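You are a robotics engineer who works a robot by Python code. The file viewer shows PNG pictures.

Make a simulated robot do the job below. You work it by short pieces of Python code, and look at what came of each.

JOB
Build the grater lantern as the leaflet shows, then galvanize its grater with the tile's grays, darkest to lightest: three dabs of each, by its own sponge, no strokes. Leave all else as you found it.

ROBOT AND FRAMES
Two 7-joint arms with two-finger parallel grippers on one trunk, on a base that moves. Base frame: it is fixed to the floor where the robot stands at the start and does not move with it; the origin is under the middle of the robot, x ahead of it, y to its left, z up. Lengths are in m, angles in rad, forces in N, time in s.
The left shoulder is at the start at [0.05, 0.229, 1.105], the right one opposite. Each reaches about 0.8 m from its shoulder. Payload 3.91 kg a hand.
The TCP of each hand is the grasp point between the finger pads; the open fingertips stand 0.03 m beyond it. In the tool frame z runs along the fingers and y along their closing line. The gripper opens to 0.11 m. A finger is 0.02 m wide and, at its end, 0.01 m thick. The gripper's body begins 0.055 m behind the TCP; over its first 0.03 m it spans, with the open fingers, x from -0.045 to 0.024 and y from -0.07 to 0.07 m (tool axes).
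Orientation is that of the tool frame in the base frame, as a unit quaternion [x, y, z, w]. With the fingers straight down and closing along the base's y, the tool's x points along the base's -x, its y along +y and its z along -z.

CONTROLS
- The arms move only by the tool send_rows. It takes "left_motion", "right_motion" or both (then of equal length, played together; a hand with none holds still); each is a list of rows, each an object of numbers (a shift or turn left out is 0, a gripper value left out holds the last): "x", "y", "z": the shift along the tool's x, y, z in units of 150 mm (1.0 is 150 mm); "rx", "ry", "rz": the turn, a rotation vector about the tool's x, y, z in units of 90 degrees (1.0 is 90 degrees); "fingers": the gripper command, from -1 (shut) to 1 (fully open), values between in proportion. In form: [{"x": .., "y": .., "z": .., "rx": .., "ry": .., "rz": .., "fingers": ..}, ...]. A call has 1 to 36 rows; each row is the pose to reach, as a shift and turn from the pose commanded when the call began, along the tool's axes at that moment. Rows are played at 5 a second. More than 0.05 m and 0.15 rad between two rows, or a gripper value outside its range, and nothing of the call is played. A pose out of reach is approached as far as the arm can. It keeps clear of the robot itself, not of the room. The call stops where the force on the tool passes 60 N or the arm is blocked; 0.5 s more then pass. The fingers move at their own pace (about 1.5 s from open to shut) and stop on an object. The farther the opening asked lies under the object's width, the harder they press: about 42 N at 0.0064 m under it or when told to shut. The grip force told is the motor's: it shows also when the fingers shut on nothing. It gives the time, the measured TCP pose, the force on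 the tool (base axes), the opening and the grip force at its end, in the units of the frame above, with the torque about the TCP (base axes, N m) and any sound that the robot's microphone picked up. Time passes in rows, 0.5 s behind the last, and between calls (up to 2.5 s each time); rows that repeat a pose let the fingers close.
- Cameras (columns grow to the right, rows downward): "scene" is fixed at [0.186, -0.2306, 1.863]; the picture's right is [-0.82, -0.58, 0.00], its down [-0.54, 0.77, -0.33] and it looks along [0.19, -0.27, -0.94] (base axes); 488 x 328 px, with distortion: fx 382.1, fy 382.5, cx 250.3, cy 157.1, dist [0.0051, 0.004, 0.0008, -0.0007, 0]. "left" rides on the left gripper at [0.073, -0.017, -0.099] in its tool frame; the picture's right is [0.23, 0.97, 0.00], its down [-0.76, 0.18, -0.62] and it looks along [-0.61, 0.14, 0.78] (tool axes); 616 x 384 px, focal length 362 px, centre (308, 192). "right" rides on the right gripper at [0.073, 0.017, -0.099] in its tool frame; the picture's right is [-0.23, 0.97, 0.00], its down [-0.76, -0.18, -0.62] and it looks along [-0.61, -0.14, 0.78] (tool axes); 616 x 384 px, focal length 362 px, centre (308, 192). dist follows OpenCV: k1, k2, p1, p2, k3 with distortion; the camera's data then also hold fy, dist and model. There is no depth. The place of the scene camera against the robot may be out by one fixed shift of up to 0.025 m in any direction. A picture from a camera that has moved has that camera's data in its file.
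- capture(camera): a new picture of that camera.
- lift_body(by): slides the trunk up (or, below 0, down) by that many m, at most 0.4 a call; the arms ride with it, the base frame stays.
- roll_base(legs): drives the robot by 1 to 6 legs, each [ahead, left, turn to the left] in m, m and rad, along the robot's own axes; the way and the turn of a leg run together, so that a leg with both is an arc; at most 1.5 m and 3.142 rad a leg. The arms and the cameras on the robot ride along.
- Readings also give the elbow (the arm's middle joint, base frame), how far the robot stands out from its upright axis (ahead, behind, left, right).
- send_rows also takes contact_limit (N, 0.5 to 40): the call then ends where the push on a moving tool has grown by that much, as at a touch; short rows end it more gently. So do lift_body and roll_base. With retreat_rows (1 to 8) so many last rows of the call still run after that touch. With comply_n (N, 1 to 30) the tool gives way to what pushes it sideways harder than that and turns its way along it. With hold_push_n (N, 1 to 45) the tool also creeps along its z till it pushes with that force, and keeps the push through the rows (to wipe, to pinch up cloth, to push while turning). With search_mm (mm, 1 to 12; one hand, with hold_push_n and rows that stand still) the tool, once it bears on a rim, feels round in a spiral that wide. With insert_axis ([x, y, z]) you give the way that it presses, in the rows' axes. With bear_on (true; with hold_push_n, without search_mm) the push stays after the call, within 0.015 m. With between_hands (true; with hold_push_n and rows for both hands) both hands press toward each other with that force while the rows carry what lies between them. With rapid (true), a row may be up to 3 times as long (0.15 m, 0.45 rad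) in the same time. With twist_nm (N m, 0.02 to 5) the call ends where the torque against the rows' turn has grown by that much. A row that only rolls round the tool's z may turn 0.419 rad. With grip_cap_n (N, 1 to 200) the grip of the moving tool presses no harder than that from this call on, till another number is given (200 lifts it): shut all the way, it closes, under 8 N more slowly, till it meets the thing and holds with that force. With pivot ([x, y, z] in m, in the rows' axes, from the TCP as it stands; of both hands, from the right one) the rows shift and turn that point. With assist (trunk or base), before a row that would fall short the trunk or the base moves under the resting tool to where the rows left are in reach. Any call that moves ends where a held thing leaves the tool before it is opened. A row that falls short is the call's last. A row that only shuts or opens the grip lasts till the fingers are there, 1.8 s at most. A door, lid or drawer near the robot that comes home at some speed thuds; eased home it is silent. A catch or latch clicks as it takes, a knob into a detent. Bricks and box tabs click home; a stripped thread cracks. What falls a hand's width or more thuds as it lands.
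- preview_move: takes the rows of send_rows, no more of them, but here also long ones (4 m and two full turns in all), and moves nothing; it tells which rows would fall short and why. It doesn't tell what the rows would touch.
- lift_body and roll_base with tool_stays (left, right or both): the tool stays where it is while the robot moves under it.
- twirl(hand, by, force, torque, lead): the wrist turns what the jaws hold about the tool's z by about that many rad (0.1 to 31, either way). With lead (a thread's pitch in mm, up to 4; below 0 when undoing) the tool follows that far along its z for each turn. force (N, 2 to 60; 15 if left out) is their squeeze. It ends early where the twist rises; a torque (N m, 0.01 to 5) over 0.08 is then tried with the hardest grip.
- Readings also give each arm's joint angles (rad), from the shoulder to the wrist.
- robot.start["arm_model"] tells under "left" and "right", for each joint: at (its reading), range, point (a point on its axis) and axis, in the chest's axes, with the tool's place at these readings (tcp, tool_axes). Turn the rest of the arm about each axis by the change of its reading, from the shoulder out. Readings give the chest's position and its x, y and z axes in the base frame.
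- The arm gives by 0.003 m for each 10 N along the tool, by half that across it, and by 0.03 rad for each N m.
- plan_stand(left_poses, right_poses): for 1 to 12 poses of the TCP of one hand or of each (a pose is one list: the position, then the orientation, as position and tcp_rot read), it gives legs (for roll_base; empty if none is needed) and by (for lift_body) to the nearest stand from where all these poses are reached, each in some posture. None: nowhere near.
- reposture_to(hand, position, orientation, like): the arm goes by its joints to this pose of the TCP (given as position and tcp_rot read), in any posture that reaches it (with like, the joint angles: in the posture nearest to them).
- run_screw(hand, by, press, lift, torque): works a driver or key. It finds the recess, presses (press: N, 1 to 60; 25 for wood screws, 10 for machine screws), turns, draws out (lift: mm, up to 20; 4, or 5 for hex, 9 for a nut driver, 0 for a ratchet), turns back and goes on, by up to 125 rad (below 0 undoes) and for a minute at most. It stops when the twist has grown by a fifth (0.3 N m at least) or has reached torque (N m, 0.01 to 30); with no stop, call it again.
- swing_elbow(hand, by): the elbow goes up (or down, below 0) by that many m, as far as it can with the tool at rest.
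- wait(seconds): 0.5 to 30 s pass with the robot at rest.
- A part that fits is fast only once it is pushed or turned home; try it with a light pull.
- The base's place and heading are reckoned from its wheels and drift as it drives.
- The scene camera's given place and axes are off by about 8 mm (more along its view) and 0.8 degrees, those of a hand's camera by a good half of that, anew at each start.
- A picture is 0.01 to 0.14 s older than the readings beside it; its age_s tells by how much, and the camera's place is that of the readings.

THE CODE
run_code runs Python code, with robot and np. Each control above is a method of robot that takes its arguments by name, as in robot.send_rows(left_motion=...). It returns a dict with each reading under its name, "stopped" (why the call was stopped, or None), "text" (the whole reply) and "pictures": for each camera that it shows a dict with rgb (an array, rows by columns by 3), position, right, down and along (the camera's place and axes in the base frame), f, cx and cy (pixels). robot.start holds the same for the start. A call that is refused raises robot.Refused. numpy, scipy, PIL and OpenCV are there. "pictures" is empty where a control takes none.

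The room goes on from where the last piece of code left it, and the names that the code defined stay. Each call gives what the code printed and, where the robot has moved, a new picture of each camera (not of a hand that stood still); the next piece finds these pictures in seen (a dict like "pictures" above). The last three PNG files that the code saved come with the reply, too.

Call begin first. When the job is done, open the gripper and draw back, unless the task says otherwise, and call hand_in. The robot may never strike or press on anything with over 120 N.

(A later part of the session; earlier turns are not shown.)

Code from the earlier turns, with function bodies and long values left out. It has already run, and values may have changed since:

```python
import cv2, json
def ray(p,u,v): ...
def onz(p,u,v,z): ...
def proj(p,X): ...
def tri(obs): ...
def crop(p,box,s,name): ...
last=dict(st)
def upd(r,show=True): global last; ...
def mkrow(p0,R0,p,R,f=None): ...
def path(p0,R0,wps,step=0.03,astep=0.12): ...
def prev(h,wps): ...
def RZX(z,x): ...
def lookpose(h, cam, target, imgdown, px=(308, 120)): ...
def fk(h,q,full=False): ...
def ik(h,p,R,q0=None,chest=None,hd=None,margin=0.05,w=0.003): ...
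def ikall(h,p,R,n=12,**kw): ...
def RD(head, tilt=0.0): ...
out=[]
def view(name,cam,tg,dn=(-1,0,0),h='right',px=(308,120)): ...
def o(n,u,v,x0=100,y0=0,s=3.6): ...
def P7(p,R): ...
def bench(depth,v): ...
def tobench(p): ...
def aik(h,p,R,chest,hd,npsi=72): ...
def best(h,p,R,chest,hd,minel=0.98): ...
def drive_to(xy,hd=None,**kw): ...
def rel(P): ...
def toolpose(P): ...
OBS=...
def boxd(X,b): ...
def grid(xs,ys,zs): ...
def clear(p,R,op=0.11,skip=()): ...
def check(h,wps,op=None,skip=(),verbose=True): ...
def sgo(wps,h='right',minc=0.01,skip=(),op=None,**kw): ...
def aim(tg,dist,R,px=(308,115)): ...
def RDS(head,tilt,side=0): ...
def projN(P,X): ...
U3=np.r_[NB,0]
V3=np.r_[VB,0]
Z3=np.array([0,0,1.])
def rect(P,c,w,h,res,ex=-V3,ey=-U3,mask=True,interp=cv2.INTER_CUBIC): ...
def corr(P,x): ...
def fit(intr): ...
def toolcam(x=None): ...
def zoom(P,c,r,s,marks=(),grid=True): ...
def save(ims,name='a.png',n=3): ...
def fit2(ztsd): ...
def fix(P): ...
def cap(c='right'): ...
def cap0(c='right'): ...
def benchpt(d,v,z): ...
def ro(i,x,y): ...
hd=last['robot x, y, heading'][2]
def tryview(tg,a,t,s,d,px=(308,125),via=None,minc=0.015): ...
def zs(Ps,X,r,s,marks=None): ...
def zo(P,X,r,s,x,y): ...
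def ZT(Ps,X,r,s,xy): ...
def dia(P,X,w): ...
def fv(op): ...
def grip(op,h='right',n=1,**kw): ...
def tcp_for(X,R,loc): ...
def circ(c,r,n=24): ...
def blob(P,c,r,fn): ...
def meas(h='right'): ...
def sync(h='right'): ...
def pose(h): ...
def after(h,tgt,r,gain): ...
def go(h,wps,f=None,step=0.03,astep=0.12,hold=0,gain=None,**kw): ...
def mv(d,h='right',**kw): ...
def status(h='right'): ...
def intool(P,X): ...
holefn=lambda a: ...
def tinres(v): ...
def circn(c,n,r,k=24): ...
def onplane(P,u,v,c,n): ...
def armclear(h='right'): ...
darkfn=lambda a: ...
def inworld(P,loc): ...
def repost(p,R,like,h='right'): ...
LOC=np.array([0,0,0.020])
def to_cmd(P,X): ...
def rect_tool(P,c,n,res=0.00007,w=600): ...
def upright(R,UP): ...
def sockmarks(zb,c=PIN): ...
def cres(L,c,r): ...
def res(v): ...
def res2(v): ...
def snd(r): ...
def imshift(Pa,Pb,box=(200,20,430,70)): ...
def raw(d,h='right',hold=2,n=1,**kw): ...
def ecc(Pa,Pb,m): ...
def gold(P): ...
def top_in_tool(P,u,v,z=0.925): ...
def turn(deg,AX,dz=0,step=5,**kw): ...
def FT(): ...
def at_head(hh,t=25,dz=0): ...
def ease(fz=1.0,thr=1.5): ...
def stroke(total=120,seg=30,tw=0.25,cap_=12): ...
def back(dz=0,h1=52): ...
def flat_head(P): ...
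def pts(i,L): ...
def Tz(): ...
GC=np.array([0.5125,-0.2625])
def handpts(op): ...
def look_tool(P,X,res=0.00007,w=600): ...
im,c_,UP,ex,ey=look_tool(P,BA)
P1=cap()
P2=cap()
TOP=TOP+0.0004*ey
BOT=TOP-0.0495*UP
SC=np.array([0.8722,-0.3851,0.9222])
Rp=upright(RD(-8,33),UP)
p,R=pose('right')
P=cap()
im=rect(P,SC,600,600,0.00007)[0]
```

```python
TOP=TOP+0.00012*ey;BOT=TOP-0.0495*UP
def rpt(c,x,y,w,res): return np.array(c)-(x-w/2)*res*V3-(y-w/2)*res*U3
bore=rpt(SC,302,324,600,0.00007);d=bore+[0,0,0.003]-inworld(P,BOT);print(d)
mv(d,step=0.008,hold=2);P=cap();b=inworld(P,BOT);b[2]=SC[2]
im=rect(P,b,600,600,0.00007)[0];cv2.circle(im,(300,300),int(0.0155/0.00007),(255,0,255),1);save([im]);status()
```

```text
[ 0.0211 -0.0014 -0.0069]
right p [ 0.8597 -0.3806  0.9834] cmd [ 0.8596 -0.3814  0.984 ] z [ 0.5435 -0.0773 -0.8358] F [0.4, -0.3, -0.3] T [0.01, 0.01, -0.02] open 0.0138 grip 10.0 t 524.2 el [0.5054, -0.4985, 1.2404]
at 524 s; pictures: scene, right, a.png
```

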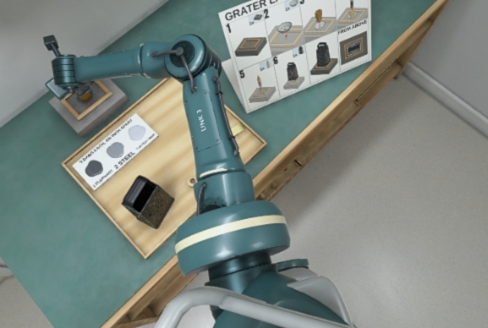

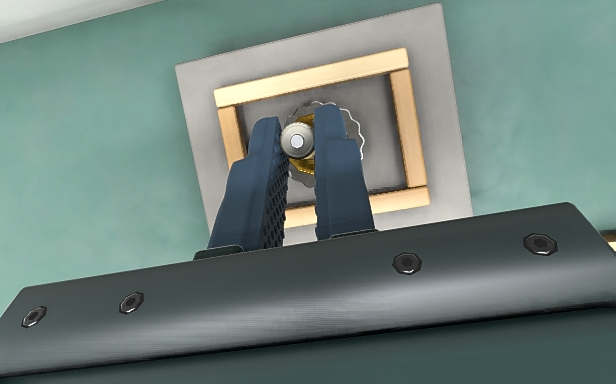

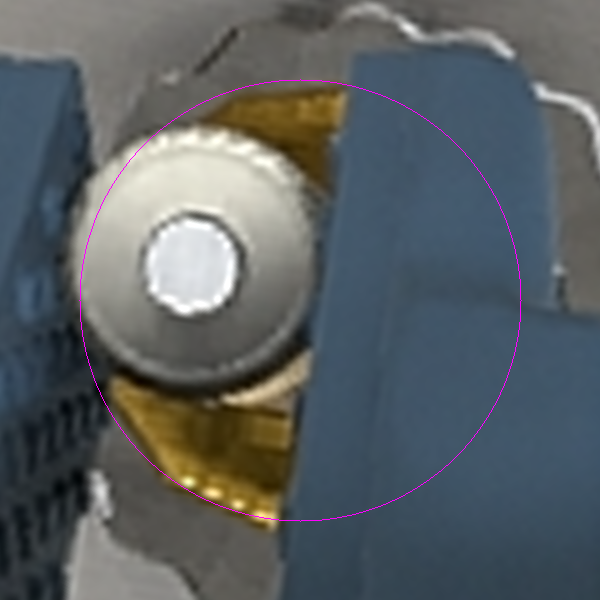

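```python
mv(-0.0004*U3)
r=mv((0,0,-0.032),step=0.002,contact_limit=3);snd(r);status();P=cap();print(inworld(P,BOT))
save([rect_tool(P,TOP,UP)[0]])
```

```text
STOPPED: stopped in row 13 (right hand): the force on the tool changed by as much as was asked; the commanded pose now lies on the row's line, as far along as the tool got
right p [ 0.859  -0.3823  0.9608] cmd [ 0.859  -0.3823  0.9608] z [ 0.5432 -0.0824 -0.8356] F [1.1, -2.5, -0.6] T [-0.08, -0.04, -0.03] open 0.0138 grip 10.1 t 527.9 el [0.5119, -0.4976, 1.2328]
[ 0.8719 -0.3848  0.8996]
at 528 s; pictures: scene, right, a.png
```

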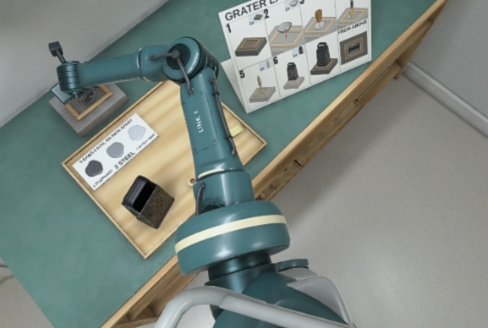

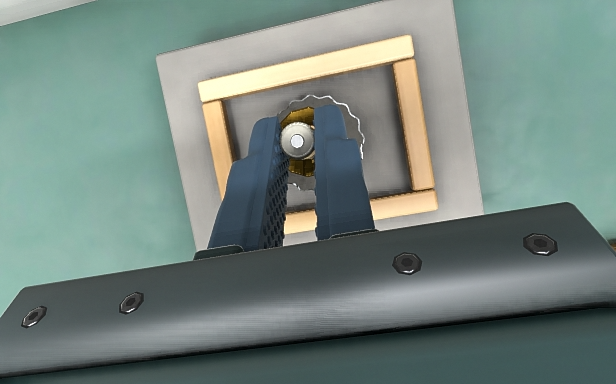

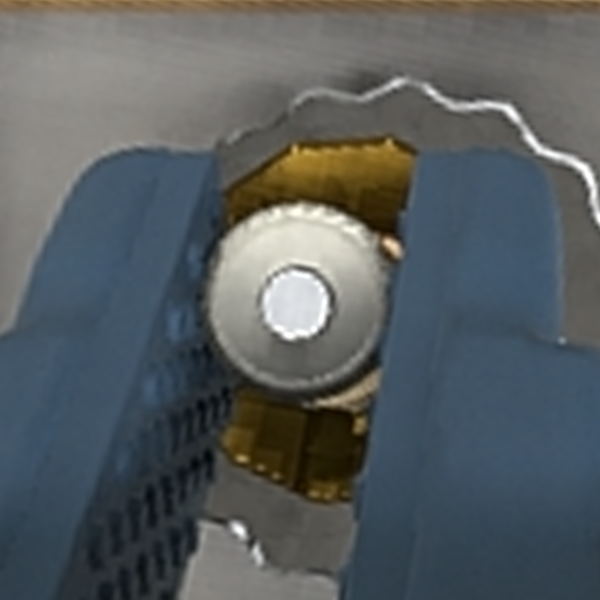

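```python
mv((0.0003,-0.0007,0),hold=2);FT();Pa=cap()
r=mv((0,0,-0.010),step=0.001,contact_limit=8);snd(r);status();P=cap();print(inworld(P,BOT),r['stopped'])
def ecc_frame(Pa,Pb,polys):
    m=np.zeros((384,616),np.uint8)
    for b in polys: m[b[1]:b[3],b[0]:b[2]]=1
    return ecc(Pa,Pb,m)
print('scale',ecc_frame(Pa,P,[(190,30,420,95),(190,80,240,160),(380,40,440,200)])*190)
grip(0.03);Pr=cap();mv((0,0,0.04),step=0.01)
Q=cap();save([zoom(Pr,(303,142),60,5),zoom(Q,projN(Q,SC),60,5)])
```

```text
F [-1.22, -2.04, -0.59] T [-0.08, 0.03, 0.02] z 0.9612
STOPPED: stopped in row 9 (right hand): the force on the tool changed by as much as was asked; the commanded pose now lies on the row's line, as far along as the tool got
right p [ 0.8603 -0.382   0.9598] cmd [ 0.8603 -0.382   0.9598] z [ 0.5433 -0.0804 -0.8356] F [-2.5, -1.9, 2.9] T [-0.09, 0.03, -0.04] open 0.0138 grip 10.2 t 531.0 el [0.5097, -0.4947, 1.2299]
[ 0.8724 -0.3853  0.8993] stopped in row 9 (right hand): the force on the tool changed by as much as was asked; the commanded pose now lies on the row's line, as far along as the tool got
scale 1.9902575
open 0.03 grip 0.0
at 533 s; pictures: scene, right, a.png
```

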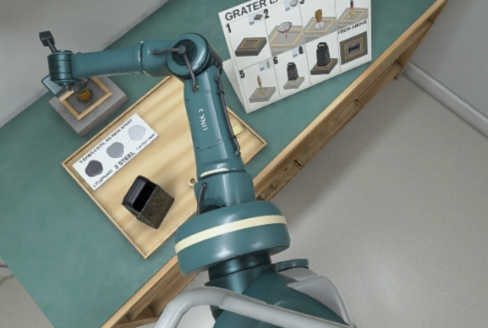

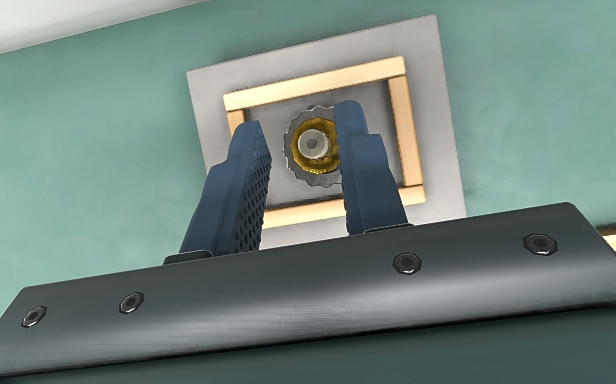

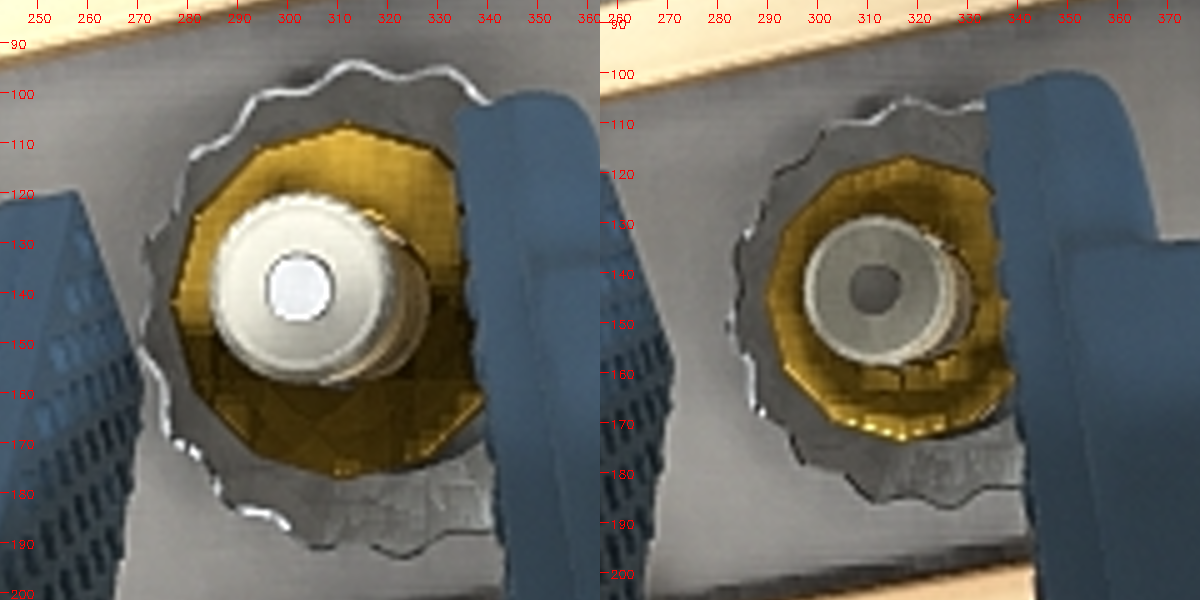

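```python
grip(0.11)
OBS['batt2']=((0.8722,-0.3851,0.936),(0.008,0.008,0.015),0)
sgo([((0.84,-0.40,1.02),RD(20,25))],minc=0.015)
SV4=[tryview((0.872,-0.385,0.92),35,65,0,0.23,minc=0.012)];print(armclear())
sgo([((0.83,-0.42,1.0),RD(35,45)),((0.84,-0.40,1.02),RD(20,25))],minc=0.012)
save([zoom(SV4[0],projN(SV4[0],np.array((0.872,-0.385,0.915))),65,7),zoom(out[2],(285,105),35,13)],'a.png')
```

```text
open 0.1101 grip 0.2
[ 0.8105 -0.4373  0.9934] [0.3806, -0.5801, 1.1513] [1.944, 2.18, -2.107, 1.426, -0.735, 0.407, -1.141]
(0.02, 'leaflet')
at 540 s; pictures: scene, right, a.png
```

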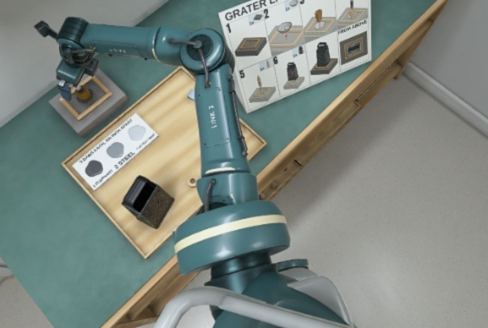

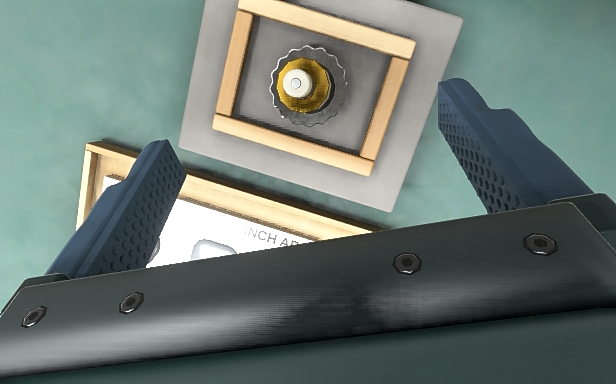

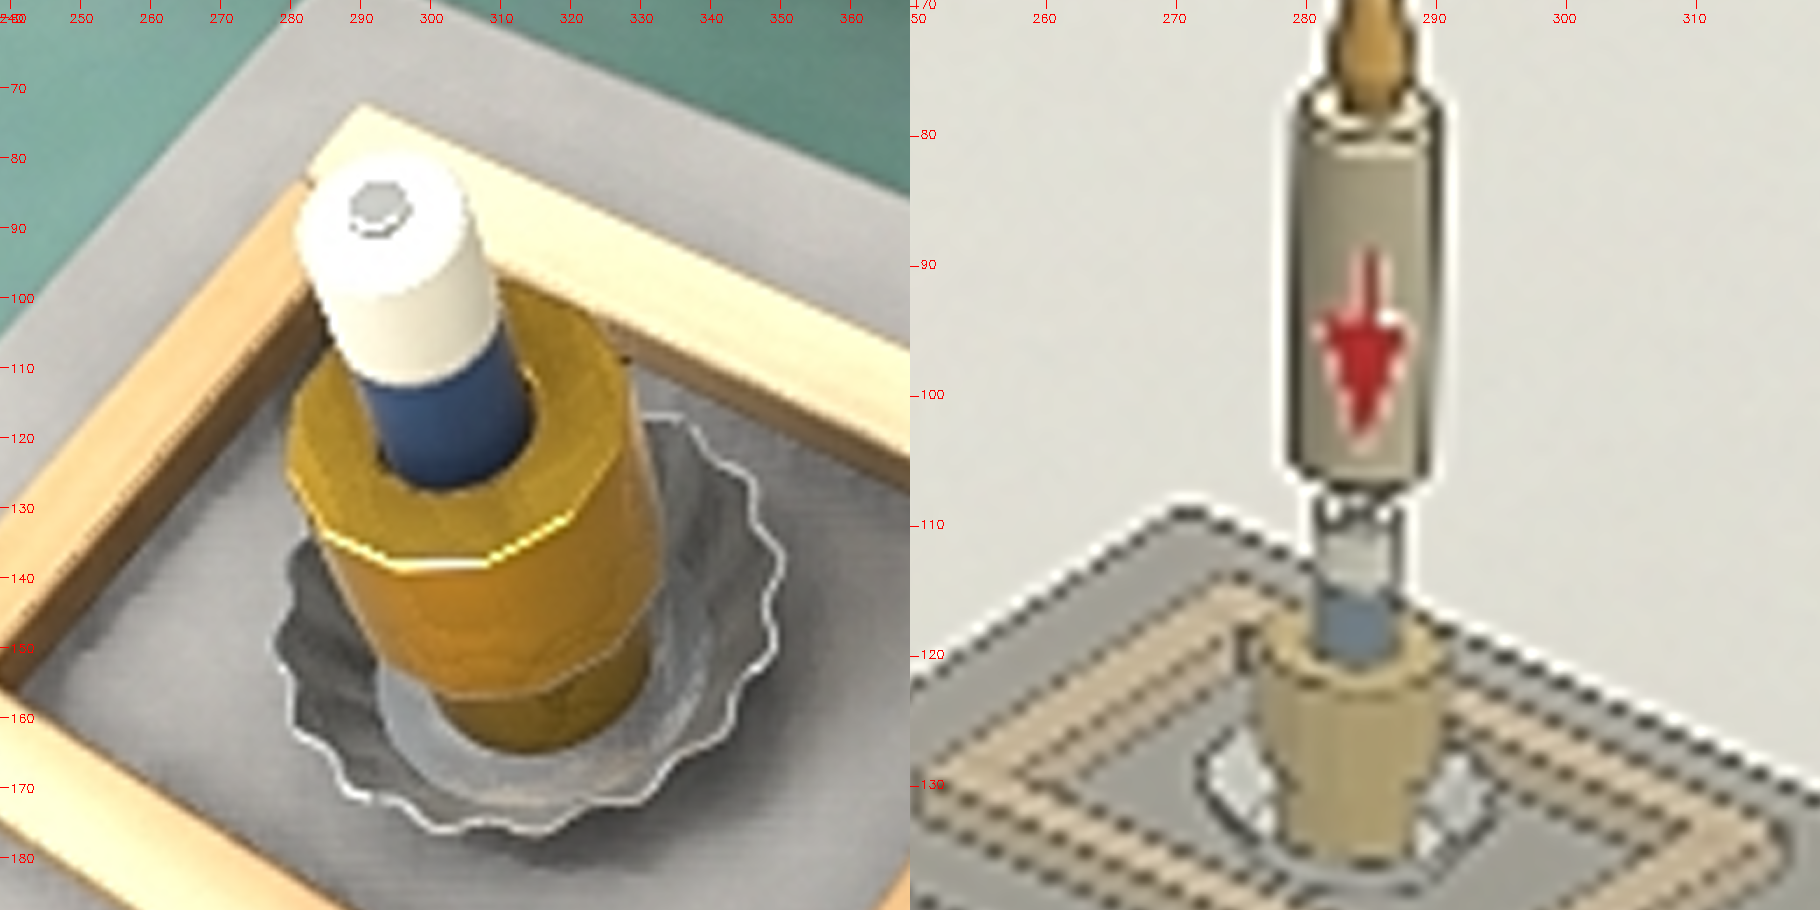

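```python
CA=np.array([0.468,-0.4526,0.912])
Rb_=RD(150,33);pb=tcp_for(CA-[0,0,0.013],Rb_,LOC)
grip(0.04)
sgo([((0.68,-0.42,1.05),RD(80,25)),((0.58,-0.45,1.05),RD(135,28))],minc=0.015)
W=[(pb+[0.01,-0.01,0.10],Rb_),(pb+[0,0,0.045],Rb_)]
print(check('right',W+[(pb,Rb_)],skip=('candle','flame')))
sgo(W,minc=0.004,step=0.015);upd(robot.wait(seconds=0.5));status();print(last['right_joint angles'],armclear())
P=cap();im,c_,UP,ex,ey=look_tool(P,CA,0.0001);cv2.circle(im,(300,300),108,(255,0,255),1);save([im])
```

```text
open 0.0409 grip 0.1
clear 0.037 bench | every row is in reach 
(True, (0.037166903970395515, 'bench'))
right p [ 0.4765 -0.4569  0.9624] cmd [ 0.4771 -0.4577  0.9612] z [-0.4731  0.2726 -0.8378] F [-0.6, 0.1, -0.2] T [-0.02, 0.01, -0.01] open 0.0404 grip 0.0 t 552.0 el [0.3113, -0.6059, 1.2427]
[1.449, 2.398, -1.895, 1.941, -1.168, 1.518, -2.281] (0.055, 'leaflet')
at [-0.0193 -0.0006  0.0477] ex [ 0.0001  1.     -0.0001] ey [-0.8385  0.     -0.545 ]
at 552 s; pictures: scene, right, a.png
```

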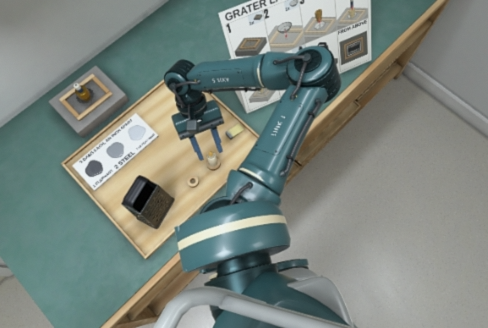

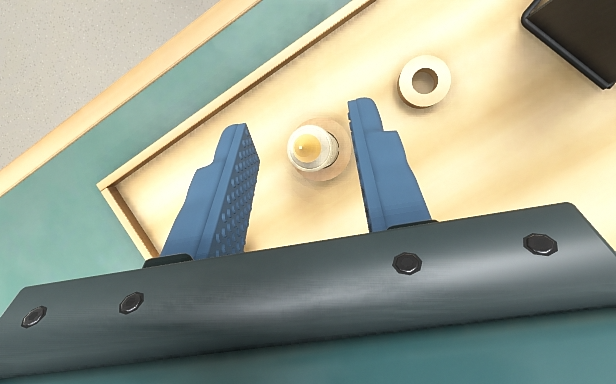

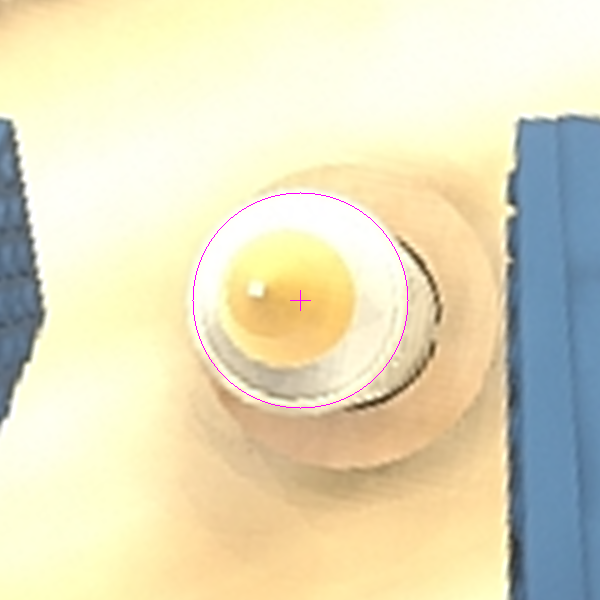

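```python
c=to_cmd(P,CA);pb=tcp_for(c-[0,0,0.013],Rb_,LOC)
go('right',[(pb,Rb_)],step=0.005,contact_limit=2.5);status()
P=cap();im,c_,UP,ex,ey=look_tool(P,CA);cv2.circle(im,(300,300),157,(255,0,255),1);save([im])
```

```text
right p [ 0.4774 -0.4575  0.9149] cmd [ 0.4777 -0.4588  0.9144] z [-0.4742  0.2731 -0.837 ] F [0.0, -0.5, -0.8] T [0.01, -0.02, 0.02] open 0.0404 grip 0.0 t 554.5 el [0.3296, -0.6054, 1.2279]
at [0.0069 0.0007 0.0086] ex [ 0.0002  1.     -0.0004] ey [-0.8369  0.     -0.5474]
at 554 s; pictures: scene, right, a.png
```

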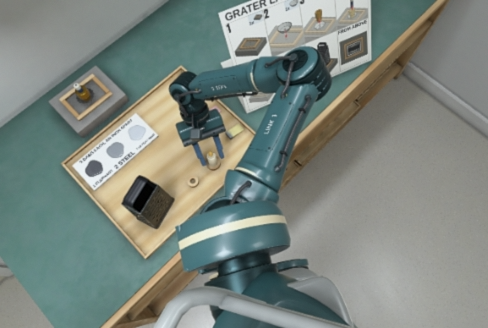

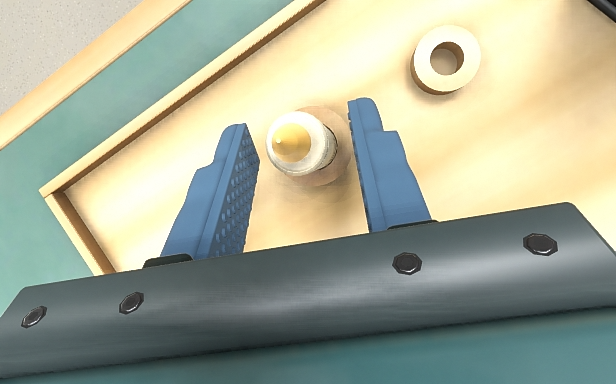

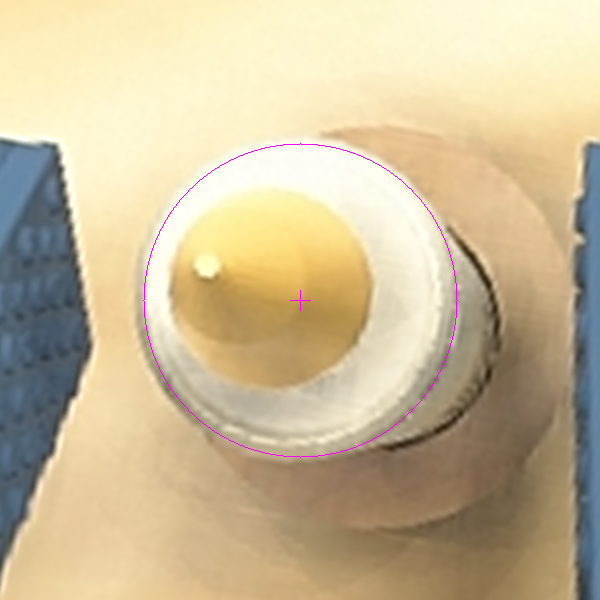

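```python
mv(pose('right')[1].apply([0,0.0004,0]),hold=1)
grip(0,grip_cap_n=14);P1=cap();status();UP=P1['tR'].inv().apply(Z3)
TOP=np.array([0.0070,0,0.0087]);BOT=TOP-0.065*UP
OBS.pop('candle');OBS.pop('flame')
mv((0,0,0.02),step=0.003,contact_limit=4);mv((0,0,0.03),step=0.01);P2=cap();status()
Rp=upright(RD(-8,33),UP);BT=np.array([0.8722,-0.3851,0.950])
p,R=pose('right')
sgo([(p+[0.02,0,0.06],R),((0.60,-0.44,1.06),RD(125,30)),((0.68,-0.42,1.06),RD(65,28))],minc=0.012,step=0.025,astep=0.1)
sgo([((0.78,-0.385,1.06),Rp),(tcp_for(BT+[0,0,0.008]-0.03*U3,Rp,BOT),Rp)],minc=0.008,step=0.025,astep=0.1)
upd(robot.wait(seconds=0.5));status();print(last['right_joint angles'],armclear())
P=cap();im=rect(P,BT,600,600,0.00007)[0];cv2.drawMarker(im,(300,300),(255,0,255));save([rect_tool(Q,TOP,UP)[0] for Q in (P1,P2,P)]+[im],n=2)
```

```text
open 0.0223 grip 11.6
right p [ 0.4768 -0.4565  0.9149] cmd [ 0.4779 -0.4584  0.9144] z [-0.4729  0.2732 -0.8377] F [0.2, 0.0, 0.3] T [0.01, -0.01, 0.02] open 0.0223 grip 11.6 t 556.7 el [0.329, -0.6051, 1.23]
right p [ 0.4776 -0.4573  0.9648] cmd [ 0.4779 -0.4584  0.9644] z [-0.4716  0.2722 -0.8387] F [0.8, -0.6, -0.3] T [-0.01, 0.02, -0.04] open 0.0223 grip 11.7 t 559.7 el [0.3095, -0.6081, 1.2474]
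right p [ 0.8312 -0.3776  1.0259] cmd [ 0.8319 -0.3784  1.0263] z [ 0.5373 -0.0757 -0.84  ] F [0.8, -0.1, -0.5] T [-0.02, 0.0, 0.01] open 0.0223 grip 11.2 t 568.2 el [0.4867, -0.514, 1.2826]
[0.672, 1.827, -1.04, 1.527, -1.859, 0.869, 1.03] (0.155, 'leaflet')
at 568 s; pictures: scene, right, a.png
```

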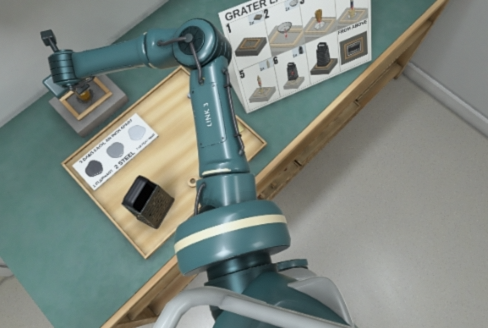

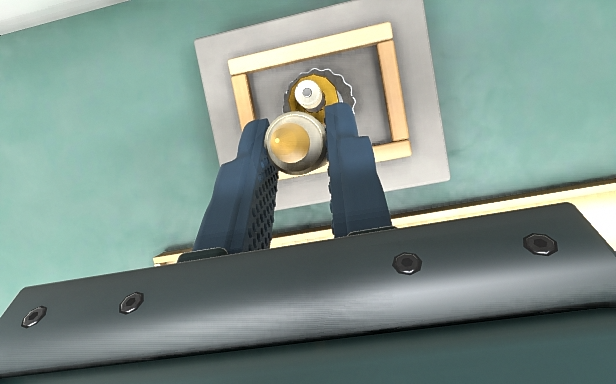

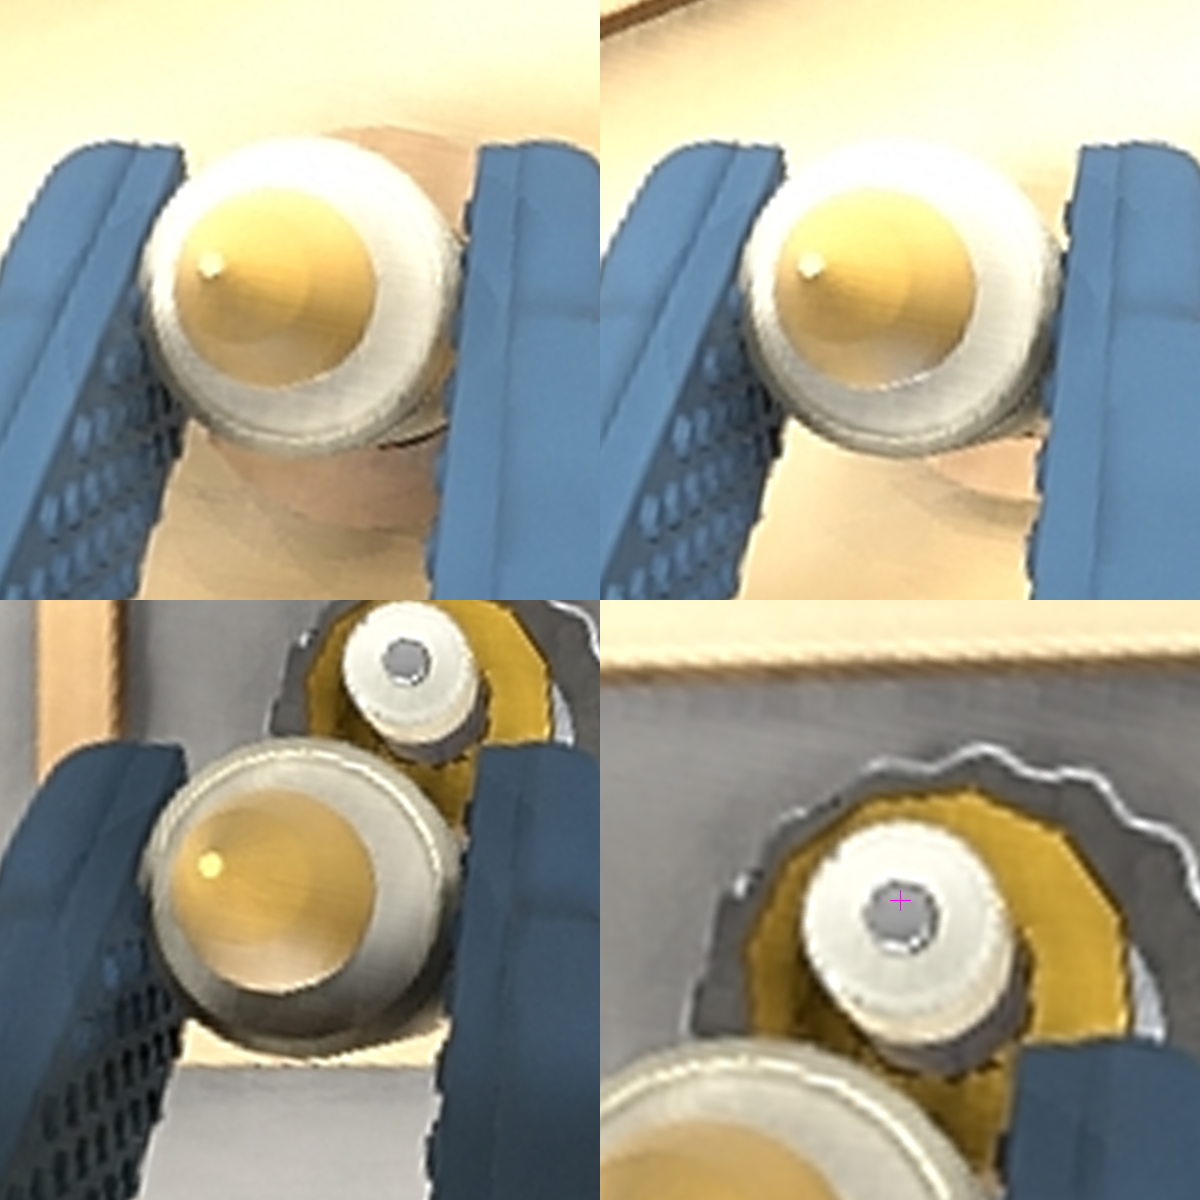

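```python
_,ex,ey=rect_tool(P,TOP,UP);TOP=TOP-0.00025*ey;BOT=TOP-0.065*UP
bt=rpt(BT,302,317,600,0.00007);d=bt+[0,0,0.004]-inworld(P,BOT);print(d,P['tR'].apply(UP))
mv(d,step=0.008,hold=2);Pa=cap()
r=mv((0,0,-0.038),step=0.002,contact_limit=3);snd(r);status();P=cap();print(inworld(P,BOT))
save([rect_tool(Q,TOP,UP)[0] for Q in (Pa,P)])
```

```text
[ 0.0292 -0.0048 -0.0029] [0.0048 0.0042 1.    ]
STOPPED: stopped in row 20 (right hand): the force on the tool changed by as much as was asked; the commanded pose now lies on the row's line, as far along as the tool got
SOUND ['heard: snap']
right p [ 0.8609 -0.3835  0.9903] cmd [ 0.8609 -0.3835  0.9903] z [ 0.54   -0.0763 -0.8382] F [-0.5, 0.5, 2.0] T [-0.04, -0.03, -0.02] open 0.0223 grip 11.7 t 573.9 el [0.5068, -0.4976, 1.2512]
[ 0.8709 -0.3858  0.9212]
at 574 s; pictures: scene, right, a.png
```

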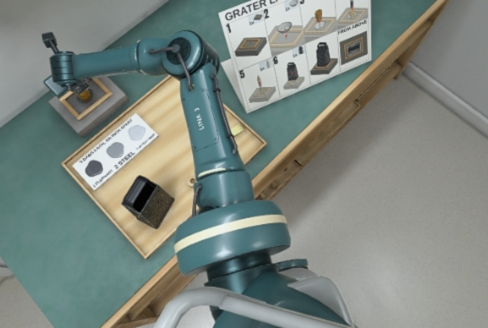

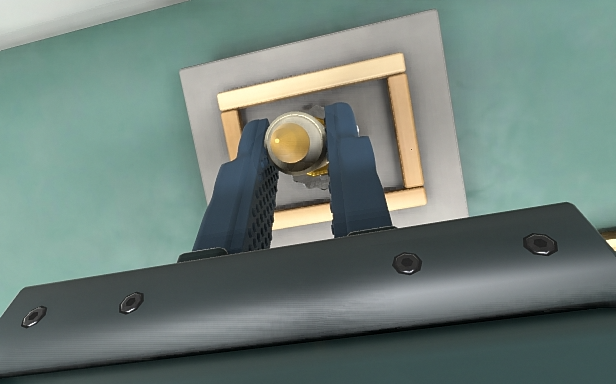

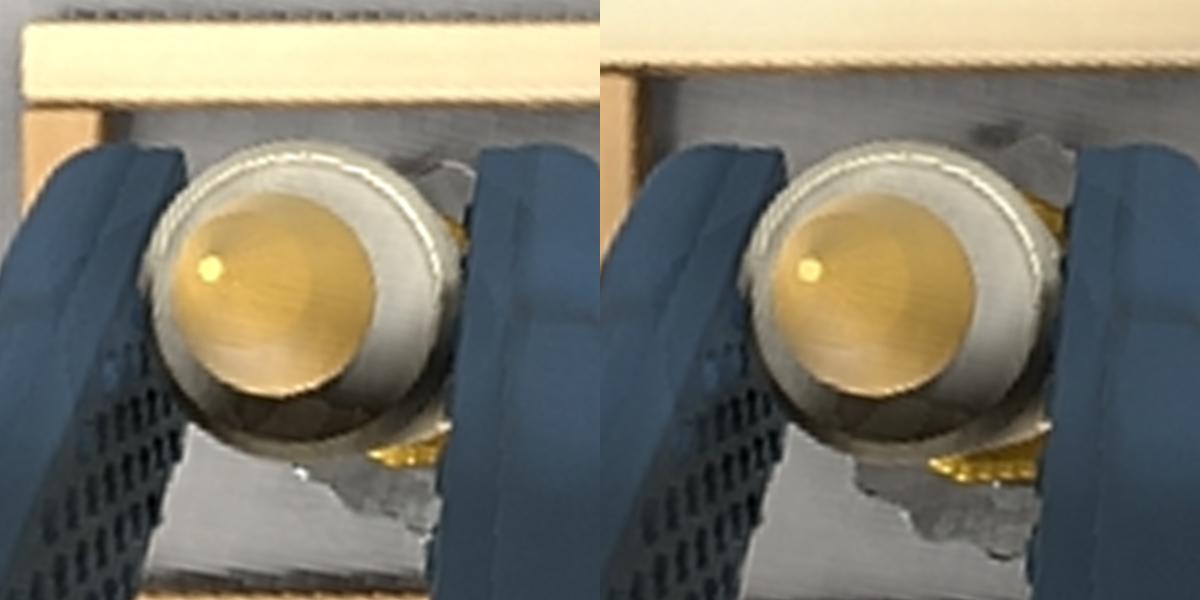

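```python
Pa=cap();FR=[(190,30,420,90),(190,80,235,130),(385,40,440,190)]
for i in range(3):
    raw((0,0,-0.001));FT();print('sink',ecc_frame(Pa,cap(),FR)*210)
for i in range(8):
    raw((0,0,0.001));FT();s_=ecc_frame(Pa,cap(),FR)*210;print('sink',s_)
    if last['right_mean force'][2]<-2.5 or s_<-1.5: break
```

```text
F [-1.04, 1.04, 3.56] T [-0.01, -0.02, -0.03] z 0.9903
sink 0.022230148
F [-0.98, 1.02, 5.81] T [-0.02, -0.03, -0.03] z 0.9903
sink 0.038251877
F [0.57, 0.14, 6.47] T [-0.04, -0.04, 0.03] z 0.9902
sink -0.04287064
F [-0.01, 0.18, 5.18] T [-0.01, -0.05, 0.0] z 0.9902
sink -0.058541894
F [0.38, 0.22, 3.89] T [-0.01, -0.06, -0.01] z 0.9902
sink -0.03025353
F [0.48, -0.22, 2.28] T [-0.02, -0.06, -0.01] z 0.9913
sink -0.013668537
F [0.69, -0.49, 0.83] T [-0.02, -0.09, 0.0] z 0.9913
sink -0.049279332
F [-0.59, -0.17, -1.52] T [0.02, -0.14, 0.0] z 0.9913
sink -0.09933472
F [-1.38, 0.63, -2.8] T [0.02, -0.06, -0.02] z 0.9901
sink -0.15327036
at 580 s; pictures: scene
```

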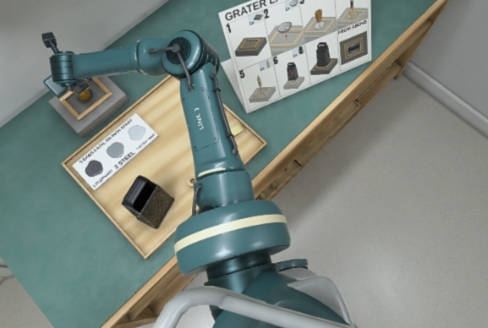

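```python
raw((0,0,-0.002),n=2);FT();grip(0.042);sync();mv((0,0,0.065),step=0.012);grip(0.11)
OBS.pop('batt2');OBS['candle2']=((0.8722,-0.3851,0.97),(0.011,0.011,0.05),0)
sgo([((0.80,-0.40,1.07),RD(15,35))],minc=0.015)
SV5=[tryview((0.872,-0.385,0.94),25,65,0,0.27,minc=0.012)];print(armclear())
sgo([((0.77,-0.41,1.09),RD(15,35))],minc=0.012)
save([zoom(SV5[0],projN(SV5[0],np.array((0.872,-0.385,0.945))),90,5)],'a.png')
```

```text
F [-1.13, 0.12, -1.11] T [-0.02, -0.02, -0.04] z 0.9901
open 0.0421 grip 0.1
open 0.1097 grip 0.1
[ 0.7822 -0.4399  1.0449] [0.3977, -0.5726, 1.3087] [0.984, 2.159, -1.738, 1.716, -1.672, -0.264, 0.328]
(0.081, 'leaflet')
at 589 s; pictures: scene, right, a.png
```

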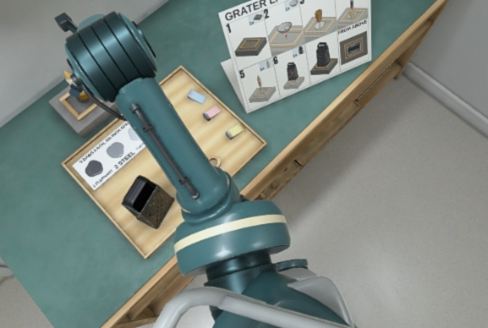

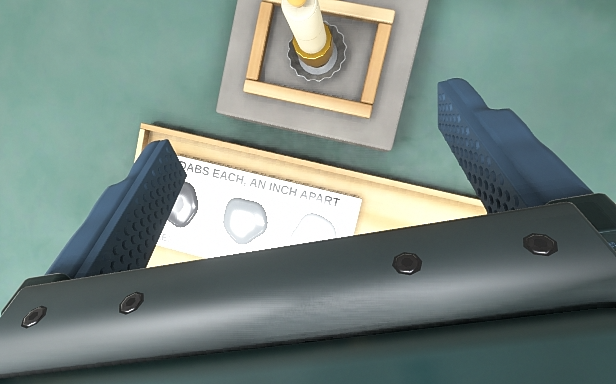

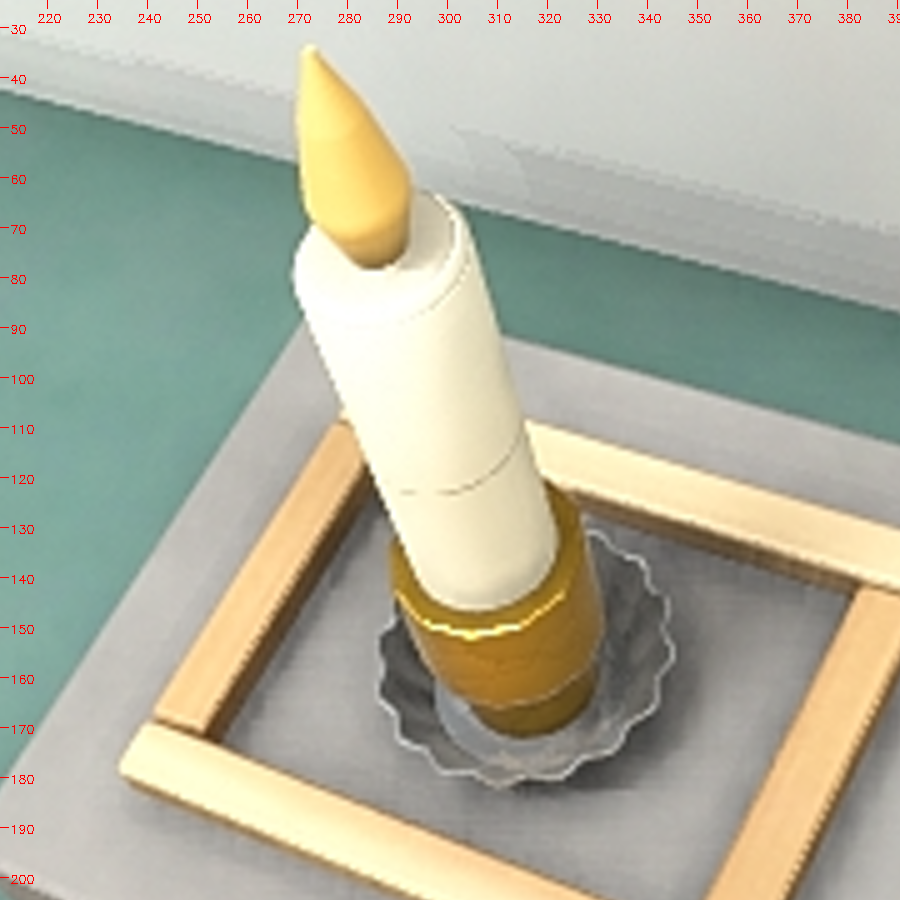

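```python
status();print(last['right_joint angles'],last['chest position'])
upd(robot.swing_elbow(hand='right',by=-0.12));print(last['right_joint angles'],last['right_elbow'])
ch=np.array(last['chest position'])
for t in (12,16,20):
    for nm,X,hh in [('pick',(GC[0],GC[1],1.006),189.5),('pick hi',(GC[0],GC[1],1.15),189.5),('place',(0.8722,-0.385,1.04),-8),('place hi',(0.8722,-0.385,1.195),-8)]:
        R=RD(hh,t);p=tcp_for(X,R,LOC);Qs,Es,ms=aik('right',p,R,ch,hd);k=(Qs[:,5]>0)&(Qs[:,2]<0)&(Es[:,2]>1.12)
        print(t,nm,p,(Qs[k][np.argmax(ms[k])],Es[k][np.argmax(ms[k])],ms[k].max()) if k.any() else None)
```

```text
right p [ 0.7704 -0.4093  1.0895] cmd [ 0.77 -0.41  1.09] z [ 0.5542  0.1547 -0.8179] F [-0.3, -0.8, -0.6] T [0.0, -0.04, 0.0] open 0.1097 grip 0.1 t 589.2 el [0.4677, -0.3565, 1.4567]
[-0.305, 2.534, -1.162, 1.754, -1.991, -0.424, 1.55] [0.0568, -0.1994, 1.2256]
[-0.058, 2.445, -1.129, 1.754, -2.581, -0.253, 1.983] [0.4494, -0.4162, 1.4518]
12 pick [ 0.5166 -0.2618  1.0256] (array([ 0.0266,  2.3137, -0.607 ,  2.2732, -0.9412,  0.8628, -2.2949]), array([ 0.4589, -0.4395,  1.4284]), np.float64(0.24011049854763344))
12 pick hi [ 0.5166 -0.2618  1.1696] (array([ 0.5573,  2.2036, -0.4491,  2.1725, -0.8494,  1.5511, -2.1684]), array([ 0.4187, -0.5213,  1.386 ]), np.float64(0.34078652474770843))
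12 place [ 0.8681 -0.3844  1.0596] (array([-0.5201,  1.886 , -0.001 ,  0.89  , -1.0909,  1.1581,  0.4088]), array([ 0.5384, -0.4335,  1.3002]), np.float64(0.631810180159746))
12 place hi [ 0.8681 -0.3844  1.2146] (array([-0.476 ,  2.1241, -0.0767,  0.6152, -0.8553,  1.4517,  0.2389]), array([ 0.5312, -0.3938,  1.3613]), np.float64(0.4414894973907759))
16 pick [ 0.5179 -0.2616  1.0252] (array([ 0.0449,  2.2391, -0.592 ,  2.219 , -0.9272,  0.9749, -2.3078]), array([ 0.4683, -0.4505,  1.4107]), np.float64(0.2942346129101794))
16 pick hi [ 0.5179 -0.2616  1.1692] (array([ 0.5612,  2.1268, -0.441 ,  2.1272, -0.8434,  1.635 , -2.146 ]), array([ 0.4349, -0.5212,  1.3688]), np.float64(0.3720842803956188))
16 place [ 0.8667 -0.3842  1.0592] (array([-0.307 ,  1.7854, -0.0175,  1.0079, -1.357 ,  1.1638,  0.5218]), array([ 0.5287, -0.4591,  1.2834]), np.float64(0.7802546215216046))
16 place hi [ 0.8667 -0.3842  1.2142] (array([-0.3014,  2.0755, -0.0711,  0.7858, -1.0468,  1.3827,  0.3472]), array([ 0.5194, -0.4209,  1.3628]), np.float64(0.4900908708560823))
20 pick [ 0.5192 -0.2614  1.0248] (array([ 0.0607,  2.1639, -0.5764,  2.1648, -0.9185,  1.0842, -2.3139]), array([ 0.4775, -0.4597,  1.3918]), np.float64(0.34849839918333414))
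20 pick hi [ 0.5192 -0.2614  1.1688] (array([ 0.4494,  2.1856, -0.4256,  2.0827, -0.7619,  1.6072, -2.2271]), array([ 0.4331, -0.5076,  1.3897]), np.float64(0.38005255263431925))
20 place [ 0.8654 -0.384   1.0588] (array([-0.0063,  1.7248, -0.2129,  1.1106, -1.5312,  1.1526,  0.6052]), array([ 0.52  , -0.4766,  1.27  ]), np.float64(0.8408711053976714))
20 place hi [ 0.8654 -0.384   1.2138] (array([-0.1483,  2.0205, -0.0737,  0.9215, -1.2258,  1.3446,  0.4434]), array([ 0.5108, -0.4444,  1.3558]), np.float64(0.5451287740186133))
at 590 s; pictures: scene
```

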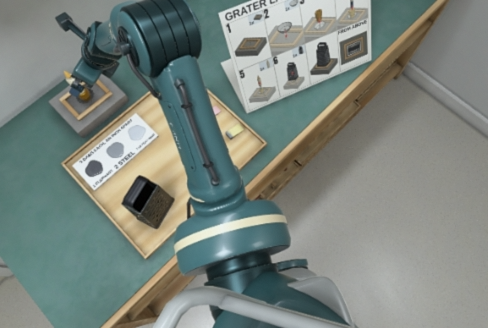

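```python
p,R=pose('right');sgo([((0.74,-0.41,1.2),RD(15,45))],minc=0.02);print(last['right_joint angles'],last['right_elbow'])
repost(np.array([0.68,-0.38,1.22]),RD(40,16),[0.6,2.2,-0.5,1.9,-1.2,1.5,0.0])
```

```text
clear 0.105 candle2 | right hand would fall short: row 2, 3 (row 2: joint 2, 5 at its end (1 is at the shoulder); short by 0.017 m and 0.017 rad; another posture of the arm reaches the last pose; with assist the robot looks for a place from which the rows are in reach) 
Traceback (most recent call last):
  File "code103", line 2, in <module>
    p,R=pose('right');sgo([((0.74,-0.41,1.2),RD(15,45))],minc=0.02);print(last['right_joint angles'],last['right_elbow'])
                      ~~~^^^^^^^^^^^^^^^^^^^^^^^^^^^^^^^^^^^^^^^^^^
  File "code25", line 34, in sgo
    if not ok or c[0]<minc: raise RuntimeError('guard: %s %s'%(ok,c))
                            ^^^^^^^^^^^^^^^^^^^^^^^^^^^^^^^^^^^^^^^^^
RuntimeError: guard: False (0.10501210828237433, 'candle2')
at 590 s; pictures: scene
```

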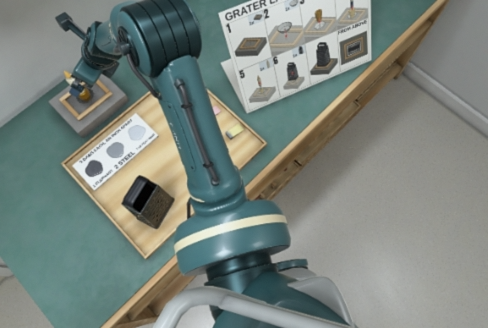

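```python
upd(robot.lift_body(by=0.045));sync();sync('left');status()
for p,R in [((0.77,-0.41,1.2),RD(15,25)),((0.77,-0.41,1.2),RD(15,35)),((0.78,-0.41,1.2),RD(0,20)),((0.77,-0.41,1.2),RD(30,50))]: check('right',[(p,R)])
```

```text
right p [ 0.7702 -0.4098  1.1338] cmd [ 0.7702 -0.4098  1.1338] z [ 0.5553  0.1539 -0.8173] F [0.1, -0.1, -0.9] T [0.01, 0.0, 0.01] open 0.1097 grip 0.0 t 591.5 el [0.4459, -0.4141, 1.4956]
clear 0.134 candle2 | right hand would fall short: row 2 (row 2: joint 2, 5 at its end (1 is at the shoulder); short by 0.019 m and 0.052 rad; another posture of the arm reaches the last pose; with assist the robot looks for a place from which the rows are in reach) 
clear 0.134 candle2 | right hand would fall short: row 2 (row 2: joint 2, 5 at its end (1 is at the shoulder); short by 0.006 m and 0.0 rad; another posture of the arm reaches the last pose; with assist the robot looks for a place from which the rows are in reach) 
clear 0.134 candle2 | right hand would fall short: row 2, 3 (row 2: joint 2, 5 at its end (1 is at the shoulder); short by 0.009 m and 0.052 rad; another posture of the arm reaches the last pose; with assist the robot looks for a place from which the rows are in reach) 
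clear 0.132 candle2 | every row is in reach
at 591 s; pictures: scene, right, left
```

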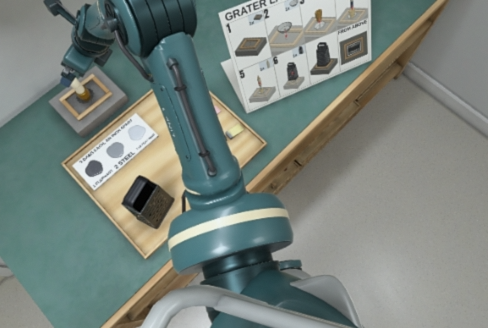

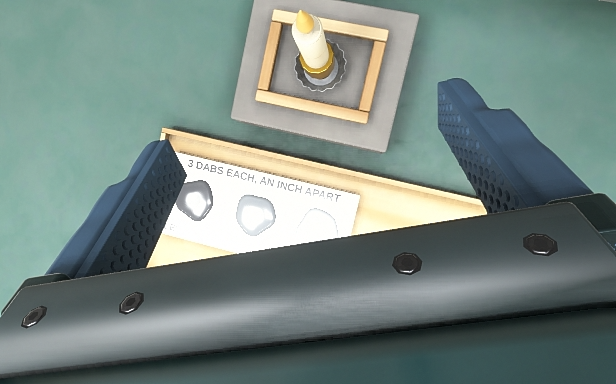

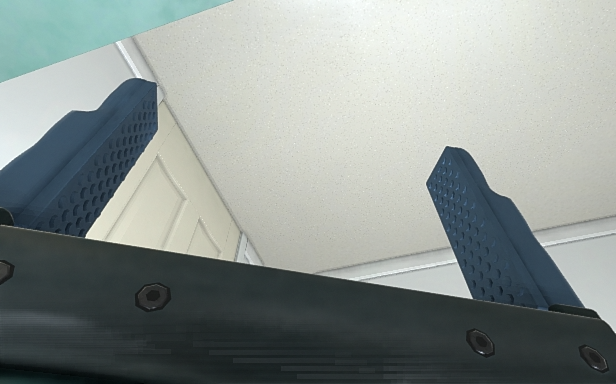

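```python
sgo([((0.77,-0.41,1.2),RD(30,50))],minc=0.02);print(last['right_joint angles'],last['right_elbow'])
repost(np.array([0.68,-0.38,1.22]),RD(40,16),[0.6,2.2,-0.5,1.9,-1.2,1.5,0.0])
Rg=RD(189.5,16);GP=np.array([GC[0],GC[1],1.010])
sgo([((0.62,-0.34,1.19),RD(115,16)),(tcp_for(GP+[0,0,0.11],Rg,LOC),Rg)],minc=0.02);status();print(last['right_joint angles'],armclear())
upd(robot.wait(seconds=0.5));GV=[cap()]
crop(GV[0],(100,0,520,260),3.6,'a.png')
```

```text
[0.291, 2.464, -1.246, 1.754, -2.482, -0.387, 1.546] [0.3958, -0.4765, 1.4951]
right p [ 0.6801 -0.3811  1.2198] cmd [ 0.6801 -0.3811  1.2198] z [ 0.2108  0.1787 -0.9611] F [-0.2, -0.2, -0.1] T [0.01, 0.01, 0.04] open 0.1097 grip 0.1 t 595.5 el [0.3791, -0.5674, 1.387]
[0.942, 2.238, -0.929, 1.799, -1.152, 1.323, -0.11]
right p [ 0.5181 -0.2606  1.1383] cmd [ 0.518  -0.2613  1.1389] z [-0.2731 -0.0482 -0.9608] F [-0.5, 0.3, -0.1] T [-0.01, -0.03, 0.01] open 0.1097 grip 0.1 t 600.6 el [0.4697, -0.5381, 1.3076]
[1.164, 1.845, -1.052, 2.204, -1.155, 1.726, -1.988] (0.171, 'leaflet')
at 601 s; pictures: scene, right, a.png
```

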